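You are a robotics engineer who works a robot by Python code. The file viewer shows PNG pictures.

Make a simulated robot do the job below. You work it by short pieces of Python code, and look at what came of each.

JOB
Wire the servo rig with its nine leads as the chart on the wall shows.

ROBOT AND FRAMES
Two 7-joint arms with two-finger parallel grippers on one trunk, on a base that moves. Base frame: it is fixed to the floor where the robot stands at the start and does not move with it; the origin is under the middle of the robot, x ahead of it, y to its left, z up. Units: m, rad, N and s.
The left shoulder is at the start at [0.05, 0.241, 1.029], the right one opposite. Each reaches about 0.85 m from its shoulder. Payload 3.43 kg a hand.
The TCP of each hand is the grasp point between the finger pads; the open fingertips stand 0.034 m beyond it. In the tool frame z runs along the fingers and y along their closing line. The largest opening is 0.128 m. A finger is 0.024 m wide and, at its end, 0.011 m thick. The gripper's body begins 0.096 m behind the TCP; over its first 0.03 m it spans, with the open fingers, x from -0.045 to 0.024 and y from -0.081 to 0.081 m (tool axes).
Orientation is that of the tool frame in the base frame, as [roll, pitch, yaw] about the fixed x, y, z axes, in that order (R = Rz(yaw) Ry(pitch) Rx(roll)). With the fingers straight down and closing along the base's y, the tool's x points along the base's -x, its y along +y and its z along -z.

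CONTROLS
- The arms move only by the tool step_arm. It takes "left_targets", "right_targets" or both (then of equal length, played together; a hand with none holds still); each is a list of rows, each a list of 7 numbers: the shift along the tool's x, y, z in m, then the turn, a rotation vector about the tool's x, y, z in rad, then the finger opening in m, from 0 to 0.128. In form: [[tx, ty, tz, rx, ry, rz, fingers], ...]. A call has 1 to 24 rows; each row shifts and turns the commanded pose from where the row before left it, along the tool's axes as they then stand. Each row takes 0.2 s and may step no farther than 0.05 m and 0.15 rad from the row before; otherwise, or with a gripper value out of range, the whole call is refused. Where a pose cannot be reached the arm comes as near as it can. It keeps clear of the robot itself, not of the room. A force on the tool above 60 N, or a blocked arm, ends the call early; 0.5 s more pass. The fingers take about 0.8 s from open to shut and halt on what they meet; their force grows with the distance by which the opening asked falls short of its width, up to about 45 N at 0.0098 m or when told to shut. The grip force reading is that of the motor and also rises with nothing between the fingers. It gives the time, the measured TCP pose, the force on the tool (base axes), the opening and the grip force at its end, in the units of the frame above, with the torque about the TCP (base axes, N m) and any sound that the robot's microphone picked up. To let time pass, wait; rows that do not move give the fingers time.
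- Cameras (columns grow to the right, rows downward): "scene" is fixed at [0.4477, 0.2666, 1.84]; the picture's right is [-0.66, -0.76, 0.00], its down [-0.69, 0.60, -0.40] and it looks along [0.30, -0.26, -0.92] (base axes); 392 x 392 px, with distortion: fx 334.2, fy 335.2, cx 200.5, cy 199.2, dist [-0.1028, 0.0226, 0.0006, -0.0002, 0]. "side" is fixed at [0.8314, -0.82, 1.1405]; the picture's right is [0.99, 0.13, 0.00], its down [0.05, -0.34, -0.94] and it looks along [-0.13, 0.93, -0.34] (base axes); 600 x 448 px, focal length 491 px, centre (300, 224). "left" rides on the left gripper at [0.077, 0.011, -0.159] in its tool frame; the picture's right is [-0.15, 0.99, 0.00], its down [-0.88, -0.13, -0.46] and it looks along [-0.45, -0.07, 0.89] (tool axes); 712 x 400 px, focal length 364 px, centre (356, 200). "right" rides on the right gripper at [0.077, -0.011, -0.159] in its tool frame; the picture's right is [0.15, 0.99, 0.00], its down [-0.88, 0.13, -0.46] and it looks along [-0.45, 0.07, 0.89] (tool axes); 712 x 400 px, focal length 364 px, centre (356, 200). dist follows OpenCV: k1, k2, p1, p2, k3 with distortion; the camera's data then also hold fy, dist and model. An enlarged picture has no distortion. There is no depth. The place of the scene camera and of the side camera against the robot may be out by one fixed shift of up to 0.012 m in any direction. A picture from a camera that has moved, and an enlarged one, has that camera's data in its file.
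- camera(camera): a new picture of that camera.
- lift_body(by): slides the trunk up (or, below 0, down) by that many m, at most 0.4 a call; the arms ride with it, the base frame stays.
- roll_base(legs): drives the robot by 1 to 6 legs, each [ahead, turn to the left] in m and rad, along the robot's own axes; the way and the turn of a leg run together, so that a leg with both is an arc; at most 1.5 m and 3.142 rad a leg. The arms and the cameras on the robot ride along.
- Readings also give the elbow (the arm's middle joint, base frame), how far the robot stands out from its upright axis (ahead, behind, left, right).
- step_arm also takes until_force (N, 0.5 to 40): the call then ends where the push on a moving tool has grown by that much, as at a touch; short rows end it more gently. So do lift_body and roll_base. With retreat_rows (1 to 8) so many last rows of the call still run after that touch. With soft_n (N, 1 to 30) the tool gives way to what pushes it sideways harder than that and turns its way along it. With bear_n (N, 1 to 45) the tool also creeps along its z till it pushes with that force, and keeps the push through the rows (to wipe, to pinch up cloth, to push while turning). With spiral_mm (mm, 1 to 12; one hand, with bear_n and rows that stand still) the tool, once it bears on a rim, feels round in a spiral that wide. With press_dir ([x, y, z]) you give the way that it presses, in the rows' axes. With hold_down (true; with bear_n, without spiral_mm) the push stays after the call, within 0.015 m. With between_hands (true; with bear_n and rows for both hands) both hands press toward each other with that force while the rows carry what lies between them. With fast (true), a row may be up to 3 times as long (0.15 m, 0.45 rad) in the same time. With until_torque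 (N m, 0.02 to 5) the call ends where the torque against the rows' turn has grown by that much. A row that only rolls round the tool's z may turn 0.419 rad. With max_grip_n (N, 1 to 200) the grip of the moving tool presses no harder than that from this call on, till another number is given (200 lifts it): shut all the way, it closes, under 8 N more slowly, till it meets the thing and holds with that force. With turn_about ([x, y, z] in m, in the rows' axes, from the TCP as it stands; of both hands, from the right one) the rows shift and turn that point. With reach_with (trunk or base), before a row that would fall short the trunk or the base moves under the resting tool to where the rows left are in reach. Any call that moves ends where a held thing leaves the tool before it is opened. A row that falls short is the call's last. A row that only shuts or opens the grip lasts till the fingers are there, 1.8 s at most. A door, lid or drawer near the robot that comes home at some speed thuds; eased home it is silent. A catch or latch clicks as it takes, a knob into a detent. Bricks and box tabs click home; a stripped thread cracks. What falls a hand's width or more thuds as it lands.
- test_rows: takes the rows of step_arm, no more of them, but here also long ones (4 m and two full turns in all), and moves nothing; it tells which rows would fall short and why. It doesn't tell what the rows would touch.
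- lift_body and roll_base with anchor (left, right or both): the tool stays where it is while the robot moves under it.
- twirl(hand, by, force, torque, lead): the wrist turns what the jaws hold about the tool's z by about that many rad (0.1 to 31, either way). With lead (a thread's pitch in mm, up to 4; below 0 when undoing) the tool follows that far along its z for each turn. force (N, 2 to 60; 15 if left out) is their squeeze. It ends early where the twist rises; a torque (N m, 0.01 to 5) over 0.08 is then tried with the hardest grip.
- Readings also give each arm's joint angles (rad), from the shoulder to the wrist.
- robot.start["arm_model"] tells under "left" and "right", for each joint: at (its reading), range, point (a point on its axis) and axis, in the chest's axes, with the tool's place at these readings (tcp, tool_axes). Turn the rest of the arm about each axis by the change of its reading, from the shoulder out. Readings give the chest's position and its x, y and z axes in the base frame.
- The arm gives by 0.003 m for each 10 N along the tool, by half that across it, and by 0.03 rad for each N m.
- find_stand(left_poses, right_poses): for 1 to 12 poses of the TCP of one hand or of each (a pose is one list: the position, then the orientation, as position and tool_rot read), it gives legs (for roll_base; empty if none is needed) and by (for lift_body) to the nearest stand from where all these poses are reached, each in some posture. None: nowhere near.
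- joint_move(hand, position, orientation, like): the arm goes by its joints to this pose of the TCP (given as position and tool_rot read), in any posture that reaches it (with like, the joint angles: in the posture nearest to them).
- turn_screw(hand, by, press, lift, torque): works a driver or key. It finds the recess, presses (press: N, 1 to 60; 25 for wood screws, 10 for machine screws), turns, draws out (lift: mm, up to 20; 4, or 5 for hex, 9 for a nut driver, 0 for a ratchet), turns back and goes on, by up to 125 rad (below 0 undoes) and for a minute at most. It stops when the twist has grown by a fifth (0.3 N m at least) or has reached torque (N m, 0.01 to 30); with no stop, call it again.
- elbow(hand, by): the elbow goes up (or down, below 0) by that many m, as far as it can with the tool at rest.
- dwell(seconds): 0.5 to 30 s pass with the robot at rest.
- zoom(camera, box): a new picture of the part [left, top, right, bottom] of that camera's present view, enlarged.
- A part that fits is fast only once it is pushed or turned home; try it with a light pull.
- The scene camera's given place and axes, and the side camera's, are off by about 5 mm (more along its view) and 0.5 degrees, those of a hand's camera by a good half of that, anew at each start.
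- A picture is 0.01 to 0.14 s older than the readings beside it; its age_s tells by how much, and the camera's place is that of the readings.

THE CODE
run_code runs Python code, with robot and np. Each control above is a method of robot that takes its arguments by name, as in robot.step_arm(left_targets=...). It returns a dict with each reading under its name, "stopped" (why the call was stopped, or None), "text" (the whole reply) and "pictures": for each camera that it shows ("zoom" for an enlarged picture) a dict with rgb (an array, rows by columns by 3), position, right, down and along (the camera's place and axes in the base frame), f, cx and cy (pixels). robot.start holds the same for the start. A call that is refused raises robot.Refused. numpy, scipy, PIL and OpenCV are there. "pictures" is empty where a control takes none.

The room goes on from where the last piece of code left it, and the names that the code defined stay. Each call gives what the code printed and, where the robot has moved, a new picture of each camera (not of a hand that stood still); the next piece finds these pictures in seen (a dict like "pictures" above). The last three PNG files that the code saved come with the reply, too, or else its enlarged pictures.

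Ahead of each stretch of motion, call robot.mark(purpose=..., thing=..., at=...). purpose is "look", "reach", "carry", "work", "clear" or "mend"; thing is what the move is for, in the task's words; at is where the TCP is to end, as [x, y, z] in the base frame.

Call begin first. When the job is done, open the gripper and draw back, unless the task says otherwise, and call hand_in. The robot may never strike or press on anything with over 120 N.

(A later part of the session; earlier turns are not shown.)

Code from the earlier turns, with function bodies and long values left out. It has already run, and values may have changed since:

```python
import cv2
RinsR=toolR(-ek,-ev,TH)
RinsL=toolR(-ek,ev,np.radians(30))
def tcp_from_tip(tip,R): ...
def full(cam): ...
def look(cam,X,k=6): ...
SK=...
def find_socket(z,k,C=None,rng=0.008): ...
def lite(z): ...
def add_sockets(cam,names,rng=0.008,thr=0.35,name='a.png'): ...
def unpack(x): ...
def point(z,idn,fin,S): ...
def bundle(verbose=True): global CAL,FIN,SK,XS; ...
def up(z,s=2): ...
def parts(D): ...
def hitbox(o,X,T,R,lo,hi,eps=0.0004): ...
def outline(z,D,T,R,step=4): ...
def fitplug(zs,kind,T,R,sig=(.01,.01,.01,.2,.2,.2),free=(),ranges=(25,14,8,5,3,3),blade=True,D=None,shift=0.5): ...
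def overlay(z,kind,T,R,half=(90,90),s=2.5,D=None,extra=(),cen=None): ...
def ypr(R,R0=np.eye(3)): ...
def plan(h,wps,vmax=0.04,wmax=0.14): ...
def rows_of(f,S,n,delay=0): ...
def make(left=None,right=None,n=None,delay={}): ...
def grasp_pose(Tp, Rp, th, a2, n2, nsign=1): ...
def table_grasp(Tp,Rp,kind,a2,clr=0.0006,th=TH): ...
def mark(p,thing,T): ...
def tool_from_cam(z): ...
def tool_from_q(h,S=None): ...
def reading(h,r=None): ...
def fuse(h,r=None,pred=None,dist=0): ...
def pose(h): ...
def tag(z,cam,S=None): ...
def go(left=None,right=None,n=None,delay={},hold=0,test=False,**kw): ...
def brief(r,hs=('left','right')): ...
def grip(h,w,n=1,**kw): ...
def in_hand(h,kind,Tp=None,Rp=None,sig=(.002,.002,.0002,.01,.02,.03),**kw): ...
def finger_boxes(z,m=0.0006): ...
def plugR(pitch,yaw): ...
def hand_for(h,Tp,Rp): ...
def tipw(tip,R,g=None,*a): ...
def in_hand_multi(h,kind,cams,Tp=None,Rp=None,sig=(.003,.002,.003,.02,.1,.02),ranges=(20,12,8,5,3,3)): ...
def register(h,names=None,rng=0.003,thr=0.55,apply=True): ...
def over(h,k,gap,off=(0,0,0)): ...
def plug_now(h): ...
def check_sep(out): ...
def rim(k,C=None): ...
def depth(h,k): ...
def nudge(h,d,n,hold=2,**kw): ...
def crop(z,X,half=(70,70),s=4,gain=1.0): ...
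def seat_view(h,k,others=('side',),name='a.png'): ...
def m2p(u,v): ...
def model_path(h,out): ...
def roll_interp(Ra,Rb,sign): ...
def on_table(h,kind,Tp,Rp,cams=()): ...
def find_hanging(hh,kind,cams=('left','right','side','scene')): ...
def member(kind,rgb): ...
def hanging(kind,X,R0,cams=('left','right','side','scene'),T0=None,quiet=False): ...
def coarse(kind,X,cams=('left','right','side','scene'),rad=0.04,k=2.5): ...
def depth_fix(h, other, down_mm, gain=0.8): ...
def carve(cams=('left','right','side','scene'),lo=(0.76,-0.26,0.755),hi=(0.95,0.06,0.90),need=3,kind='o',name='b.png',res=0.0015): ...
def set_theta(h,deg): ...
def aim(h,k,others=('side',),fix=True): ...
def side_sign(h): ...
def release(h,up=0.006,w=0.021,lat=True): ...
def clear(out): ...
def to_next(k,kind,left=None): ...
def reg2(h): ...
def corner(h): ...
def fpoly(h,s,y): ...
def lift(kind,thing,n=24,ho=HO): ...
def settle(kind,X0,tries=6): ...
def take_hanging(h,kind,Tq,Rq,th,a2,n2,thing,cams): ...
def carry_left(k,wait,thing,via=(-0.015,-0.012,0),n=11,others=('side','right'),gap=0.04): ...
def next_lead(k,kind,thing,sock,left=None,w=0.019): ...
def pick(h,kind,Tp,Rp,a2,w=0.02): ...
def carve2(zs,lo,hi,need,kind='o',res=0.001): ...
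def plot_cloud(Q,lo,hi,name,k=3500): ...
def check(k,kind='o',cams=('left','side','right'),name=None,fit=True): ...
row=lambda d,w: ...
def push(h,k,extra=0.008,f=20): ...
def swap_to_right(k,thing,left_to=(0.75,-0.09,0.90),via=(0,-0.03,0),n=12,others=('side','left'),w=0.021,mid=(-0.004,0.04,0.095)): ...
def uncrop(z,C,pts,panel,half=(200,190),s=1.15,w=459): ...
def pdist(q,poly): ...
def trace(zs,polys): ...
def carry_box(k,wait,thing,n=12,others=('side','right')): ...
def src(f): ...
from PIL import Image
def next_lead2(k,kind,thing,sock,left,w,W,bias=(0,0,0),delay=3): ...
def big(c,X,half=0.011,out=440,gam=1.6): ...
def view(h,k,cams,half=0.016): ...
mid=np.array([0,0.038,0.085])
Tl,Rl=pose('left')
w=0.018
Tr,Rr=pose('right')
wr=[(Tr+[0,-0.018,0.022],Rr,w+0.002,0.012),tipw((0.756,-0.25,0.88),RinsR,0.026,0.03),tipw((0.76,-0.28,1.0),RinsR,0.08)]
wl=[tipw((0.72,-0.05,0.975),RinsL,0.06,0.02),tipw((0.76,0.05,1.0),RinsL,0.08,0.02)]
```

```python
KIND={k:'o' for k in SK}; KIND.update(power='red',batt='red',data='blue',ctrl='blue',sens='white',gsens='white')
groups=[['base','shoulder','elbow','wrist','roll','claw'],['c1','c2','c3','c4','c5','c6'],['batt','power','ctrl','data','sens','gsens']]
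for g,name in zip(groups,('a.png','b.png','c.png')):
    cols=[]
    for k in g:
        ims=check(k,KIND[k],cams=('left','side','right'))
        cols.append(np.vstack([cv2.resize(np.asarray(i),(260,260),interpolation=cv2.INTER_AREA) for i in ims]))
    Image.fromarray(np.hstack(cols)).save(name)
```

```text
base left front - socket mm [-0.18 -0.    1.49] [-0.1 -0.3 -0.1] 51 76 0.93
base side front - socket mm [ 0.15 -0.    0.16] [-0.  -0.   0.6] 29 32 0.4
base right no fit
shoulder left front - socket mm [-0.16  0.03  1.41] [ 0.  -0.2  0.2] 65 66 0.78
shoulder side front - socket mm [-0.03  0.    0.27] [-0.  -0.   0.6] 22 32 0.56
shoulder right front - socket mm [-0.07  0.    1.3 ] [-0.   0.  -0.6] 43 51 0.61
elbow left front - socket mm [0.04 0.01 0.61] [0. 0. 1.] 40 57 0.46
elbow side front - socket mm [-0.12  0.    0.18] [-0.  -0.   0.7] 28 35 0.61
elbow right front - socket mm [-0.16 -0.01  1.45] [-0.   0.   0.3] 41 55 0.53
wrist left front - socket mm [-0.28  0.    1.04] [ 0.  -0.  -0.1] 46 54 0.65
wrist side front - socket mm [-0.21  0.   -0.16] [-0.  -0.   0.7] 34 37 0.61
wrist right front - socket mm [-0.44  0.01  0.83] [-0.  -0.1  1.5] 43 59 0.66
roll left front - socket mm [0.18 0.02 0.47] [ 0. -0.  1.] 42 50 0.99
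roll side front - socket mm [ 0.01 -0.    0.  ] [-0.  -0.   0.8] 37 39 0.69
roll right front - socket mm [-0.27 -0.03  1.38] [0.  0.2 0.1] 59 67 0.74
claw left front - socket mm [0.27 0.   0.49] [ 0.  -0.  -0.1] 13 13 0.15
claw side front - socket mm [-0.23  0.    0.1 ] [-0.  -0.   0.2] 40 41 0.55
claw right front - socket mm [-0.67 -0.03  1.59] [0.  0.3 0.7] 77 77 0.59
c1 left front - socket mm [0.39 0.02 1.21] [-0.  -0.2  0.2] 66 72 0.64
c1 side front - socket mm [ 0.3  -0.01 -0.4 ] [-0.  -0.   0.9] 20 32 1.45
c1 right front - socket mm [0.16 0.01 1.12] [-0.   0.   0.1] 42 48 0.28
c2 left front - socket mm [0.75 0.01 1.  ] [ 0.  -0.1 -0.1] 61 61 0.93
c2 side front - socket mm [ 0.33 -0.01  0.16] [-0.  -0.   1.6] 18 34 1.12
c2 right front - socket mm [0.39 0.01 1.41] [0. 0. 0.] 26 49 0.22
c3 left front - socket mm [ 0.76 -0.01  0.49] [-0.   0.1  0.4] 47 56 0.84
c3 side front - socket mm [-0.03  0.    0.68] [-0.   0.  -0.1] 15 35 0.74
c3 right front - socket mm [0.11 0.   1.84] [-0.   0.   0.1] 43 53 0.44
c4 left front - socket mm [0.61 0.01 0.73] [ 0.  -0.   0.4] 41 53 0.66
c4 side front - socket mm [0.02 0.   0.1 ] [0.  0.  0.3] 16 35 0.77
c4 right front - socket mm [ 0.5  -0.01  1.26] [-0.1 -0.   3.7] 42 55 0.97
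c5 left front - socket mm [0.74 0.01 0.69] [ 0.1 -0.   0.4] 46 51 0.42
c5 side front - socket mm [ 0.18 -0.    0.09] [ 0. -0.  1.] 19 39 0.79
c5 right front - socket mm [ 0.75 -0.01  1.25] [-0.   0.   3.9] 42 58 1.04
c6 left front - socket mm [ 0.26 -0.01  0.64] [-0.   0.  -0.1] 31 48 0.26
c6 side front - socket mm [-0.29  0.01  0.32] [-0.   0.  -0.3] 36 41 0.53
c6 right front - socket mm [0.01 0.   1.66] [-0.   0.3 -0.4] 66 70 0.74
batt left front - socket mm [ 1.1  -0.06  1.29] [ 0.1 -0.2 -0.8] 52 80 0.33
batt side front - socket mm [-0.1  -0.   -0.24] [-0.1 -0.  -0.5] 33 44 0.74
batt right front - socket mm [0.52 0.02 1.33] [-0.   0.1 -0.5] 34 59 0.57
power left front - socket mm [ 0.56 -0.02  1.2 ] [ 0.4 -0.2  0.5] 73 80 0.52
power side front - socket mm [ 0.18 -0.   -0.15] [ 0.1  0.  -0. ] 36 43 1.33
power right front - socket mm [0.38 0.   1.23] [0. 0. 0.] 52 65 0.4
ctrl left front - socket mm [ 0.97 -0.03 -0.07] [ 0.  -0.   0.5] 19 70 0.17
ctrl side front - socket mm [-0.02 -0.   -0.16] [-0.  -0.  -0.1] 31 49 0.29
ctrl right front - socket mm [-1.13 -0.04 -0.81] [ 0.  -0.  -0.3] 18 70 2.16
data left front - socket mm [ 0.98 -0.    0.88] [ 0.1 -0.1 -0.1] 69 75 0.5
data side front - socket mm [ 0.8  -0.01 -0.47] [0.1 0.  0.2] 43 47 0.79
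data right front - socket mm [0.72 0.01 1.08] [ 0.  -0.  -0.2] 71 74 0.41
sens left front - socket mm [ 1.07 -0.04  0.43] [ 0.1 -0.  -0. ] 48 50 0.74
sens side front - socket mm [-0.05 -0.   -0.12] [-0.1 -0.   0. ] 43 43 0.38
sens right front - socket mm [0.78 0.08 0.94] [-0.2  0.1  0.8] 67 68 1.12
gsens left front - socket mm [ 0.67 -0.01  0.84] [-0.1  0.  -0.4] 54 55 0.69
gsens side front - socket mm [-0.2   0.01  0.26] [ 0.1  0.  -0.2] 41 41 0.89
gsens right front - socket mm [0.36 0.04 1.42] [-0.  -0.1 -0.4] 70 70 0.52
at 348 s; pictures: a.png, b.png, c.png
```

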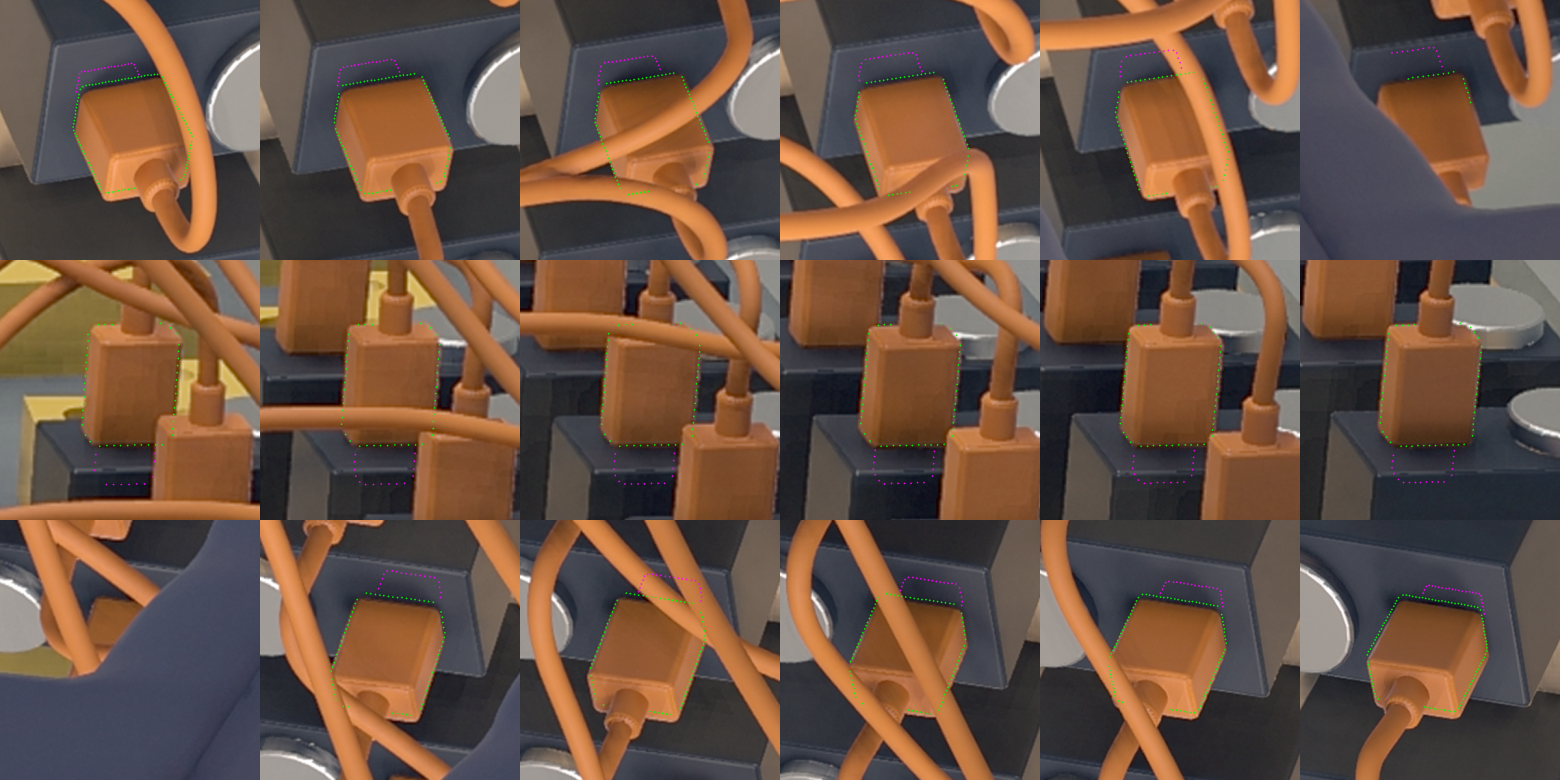

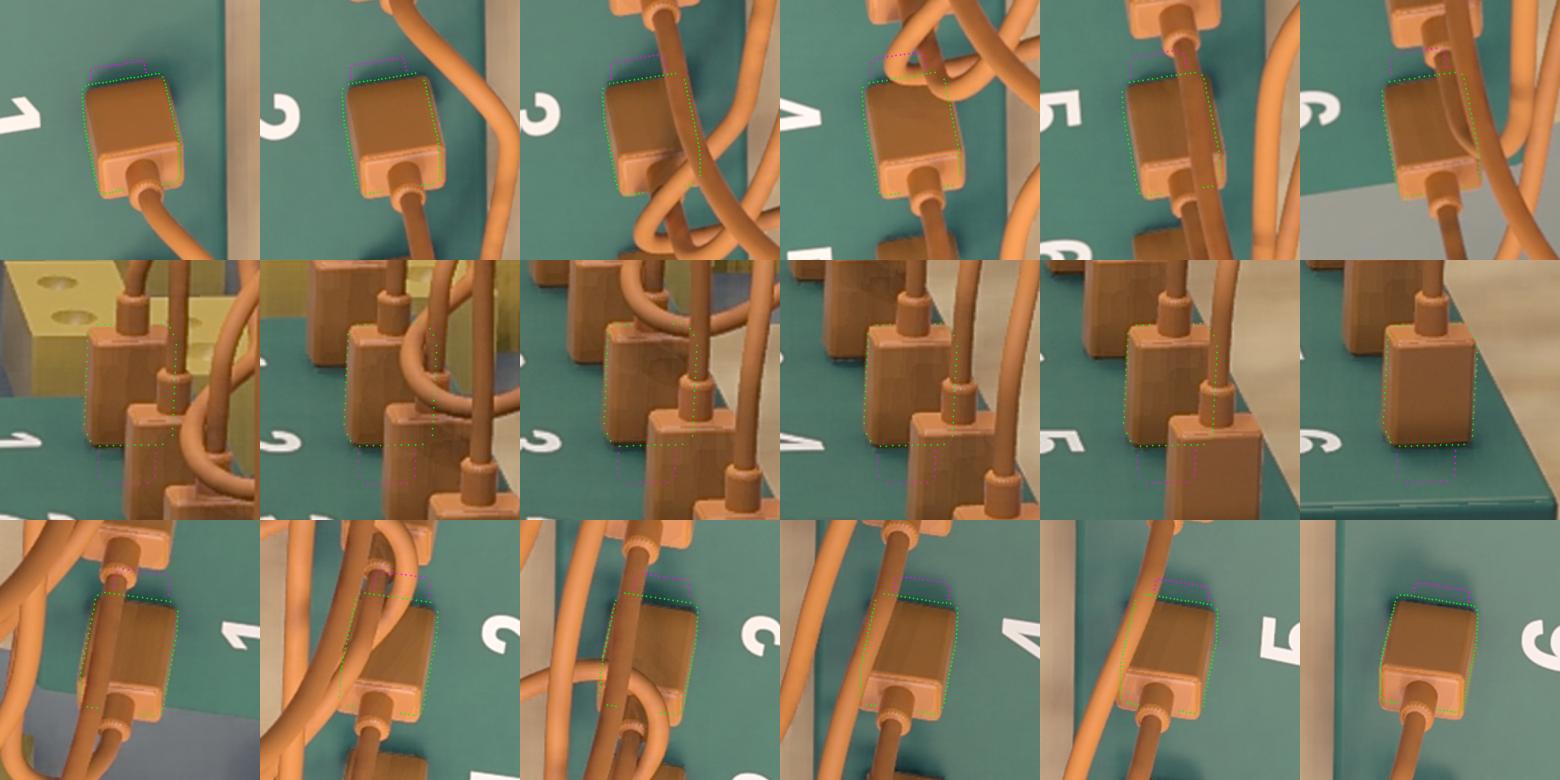

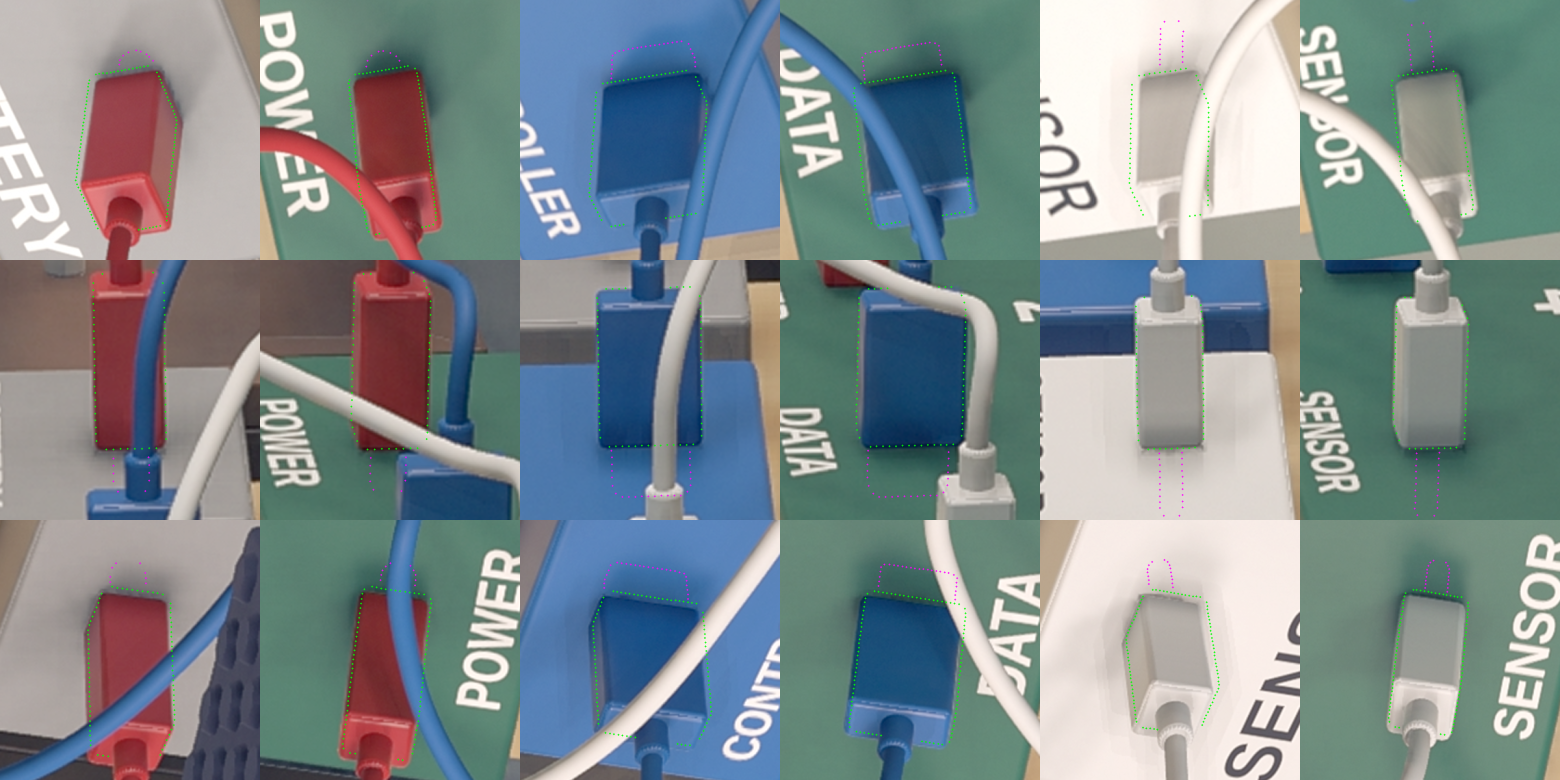

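```python
s0=robot.start['pictures']; a=s0['scene']['rgb']; b=robot.camera(camera='scene')['pictures']['scene']['rgb']
up2=lambda i: cv2.resize(i,None,fx=2,fy=2,interpolation=cv2.INTER_CUBIC)
Image.fromarray(np.hstack([up2(a),up2(b)])).save('a.png')
z=robot.zoom(camera='side',box=[420,30,600,300])['pictures']['zoom']['rgb']; z2=robot.zoom(camera='scene',box=[112,160,212,260])['pictures']['zoom']['rgb']
h=700; f=lambda i: cv2.resize(i,(int(i.shape[1]*h/i.shape[0]),h),interpolation=cv2.INTER_CUBIC)
Image.fromarray(np.hstack([f(z),f(z2)])).save('b.png')
z=robot.zoom(camera='left',box=[340,0,540,190])['pictures']['zoom']['rgb']; z2=robot.zoom(camera='side',box=[335,185,445,280])['pictures']['zoom']['rgb']
Image.fromarray(np.hstack([f(z),f(z2)])).save('c.png')
```

```text
at 348 s; pictures: a.png, b.png
```

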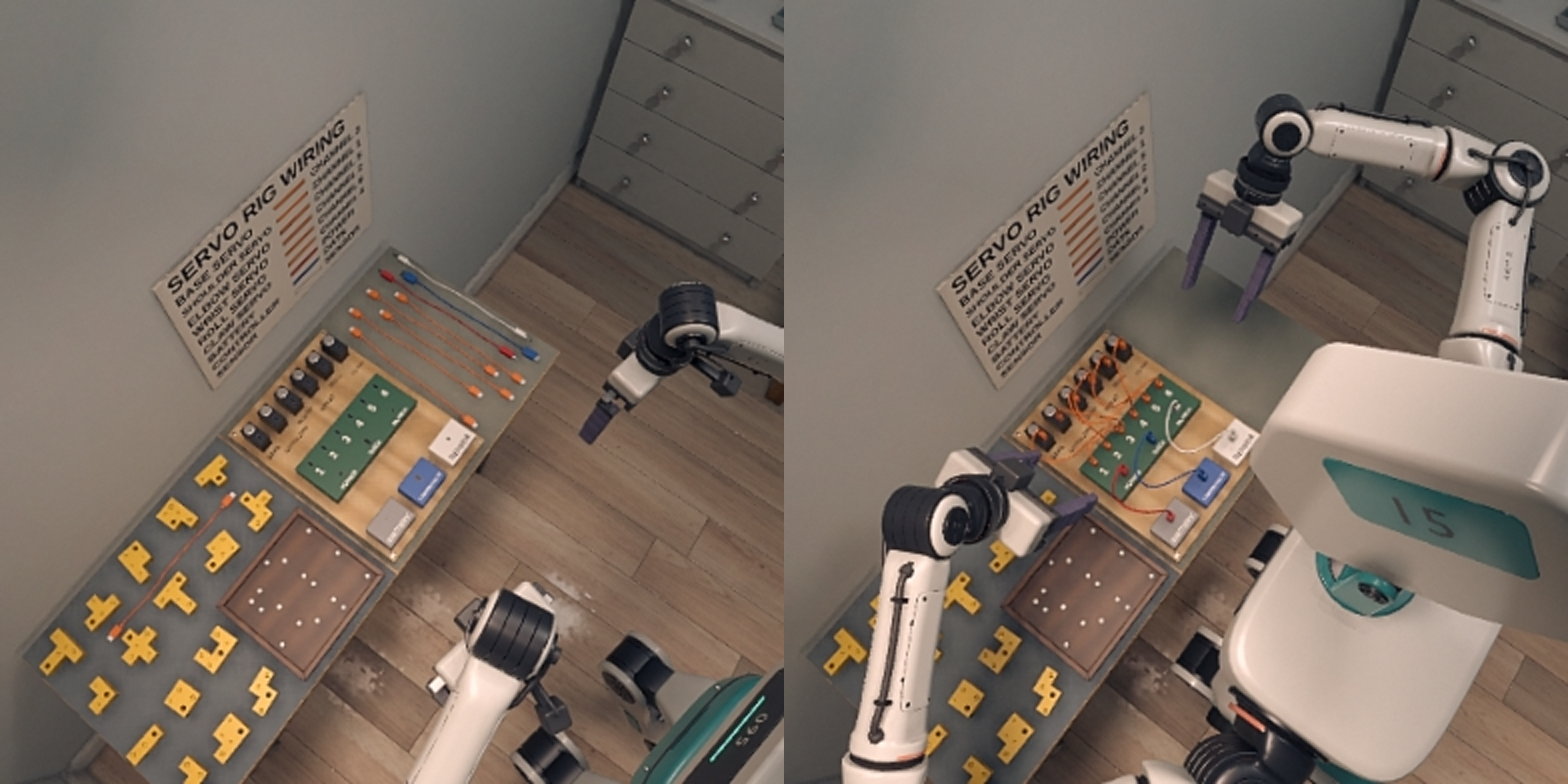

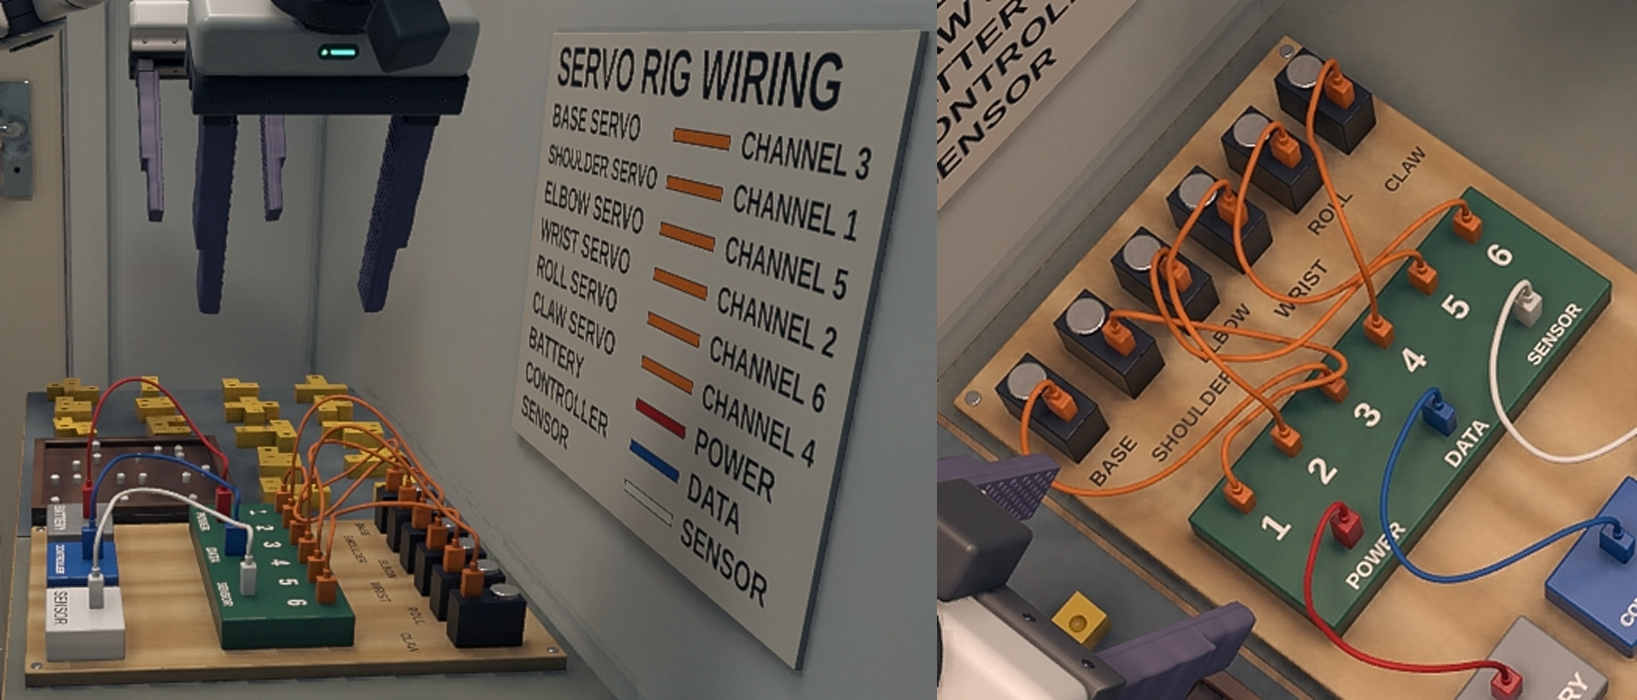

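Request:
hand_in()

```text
Handed in.
```

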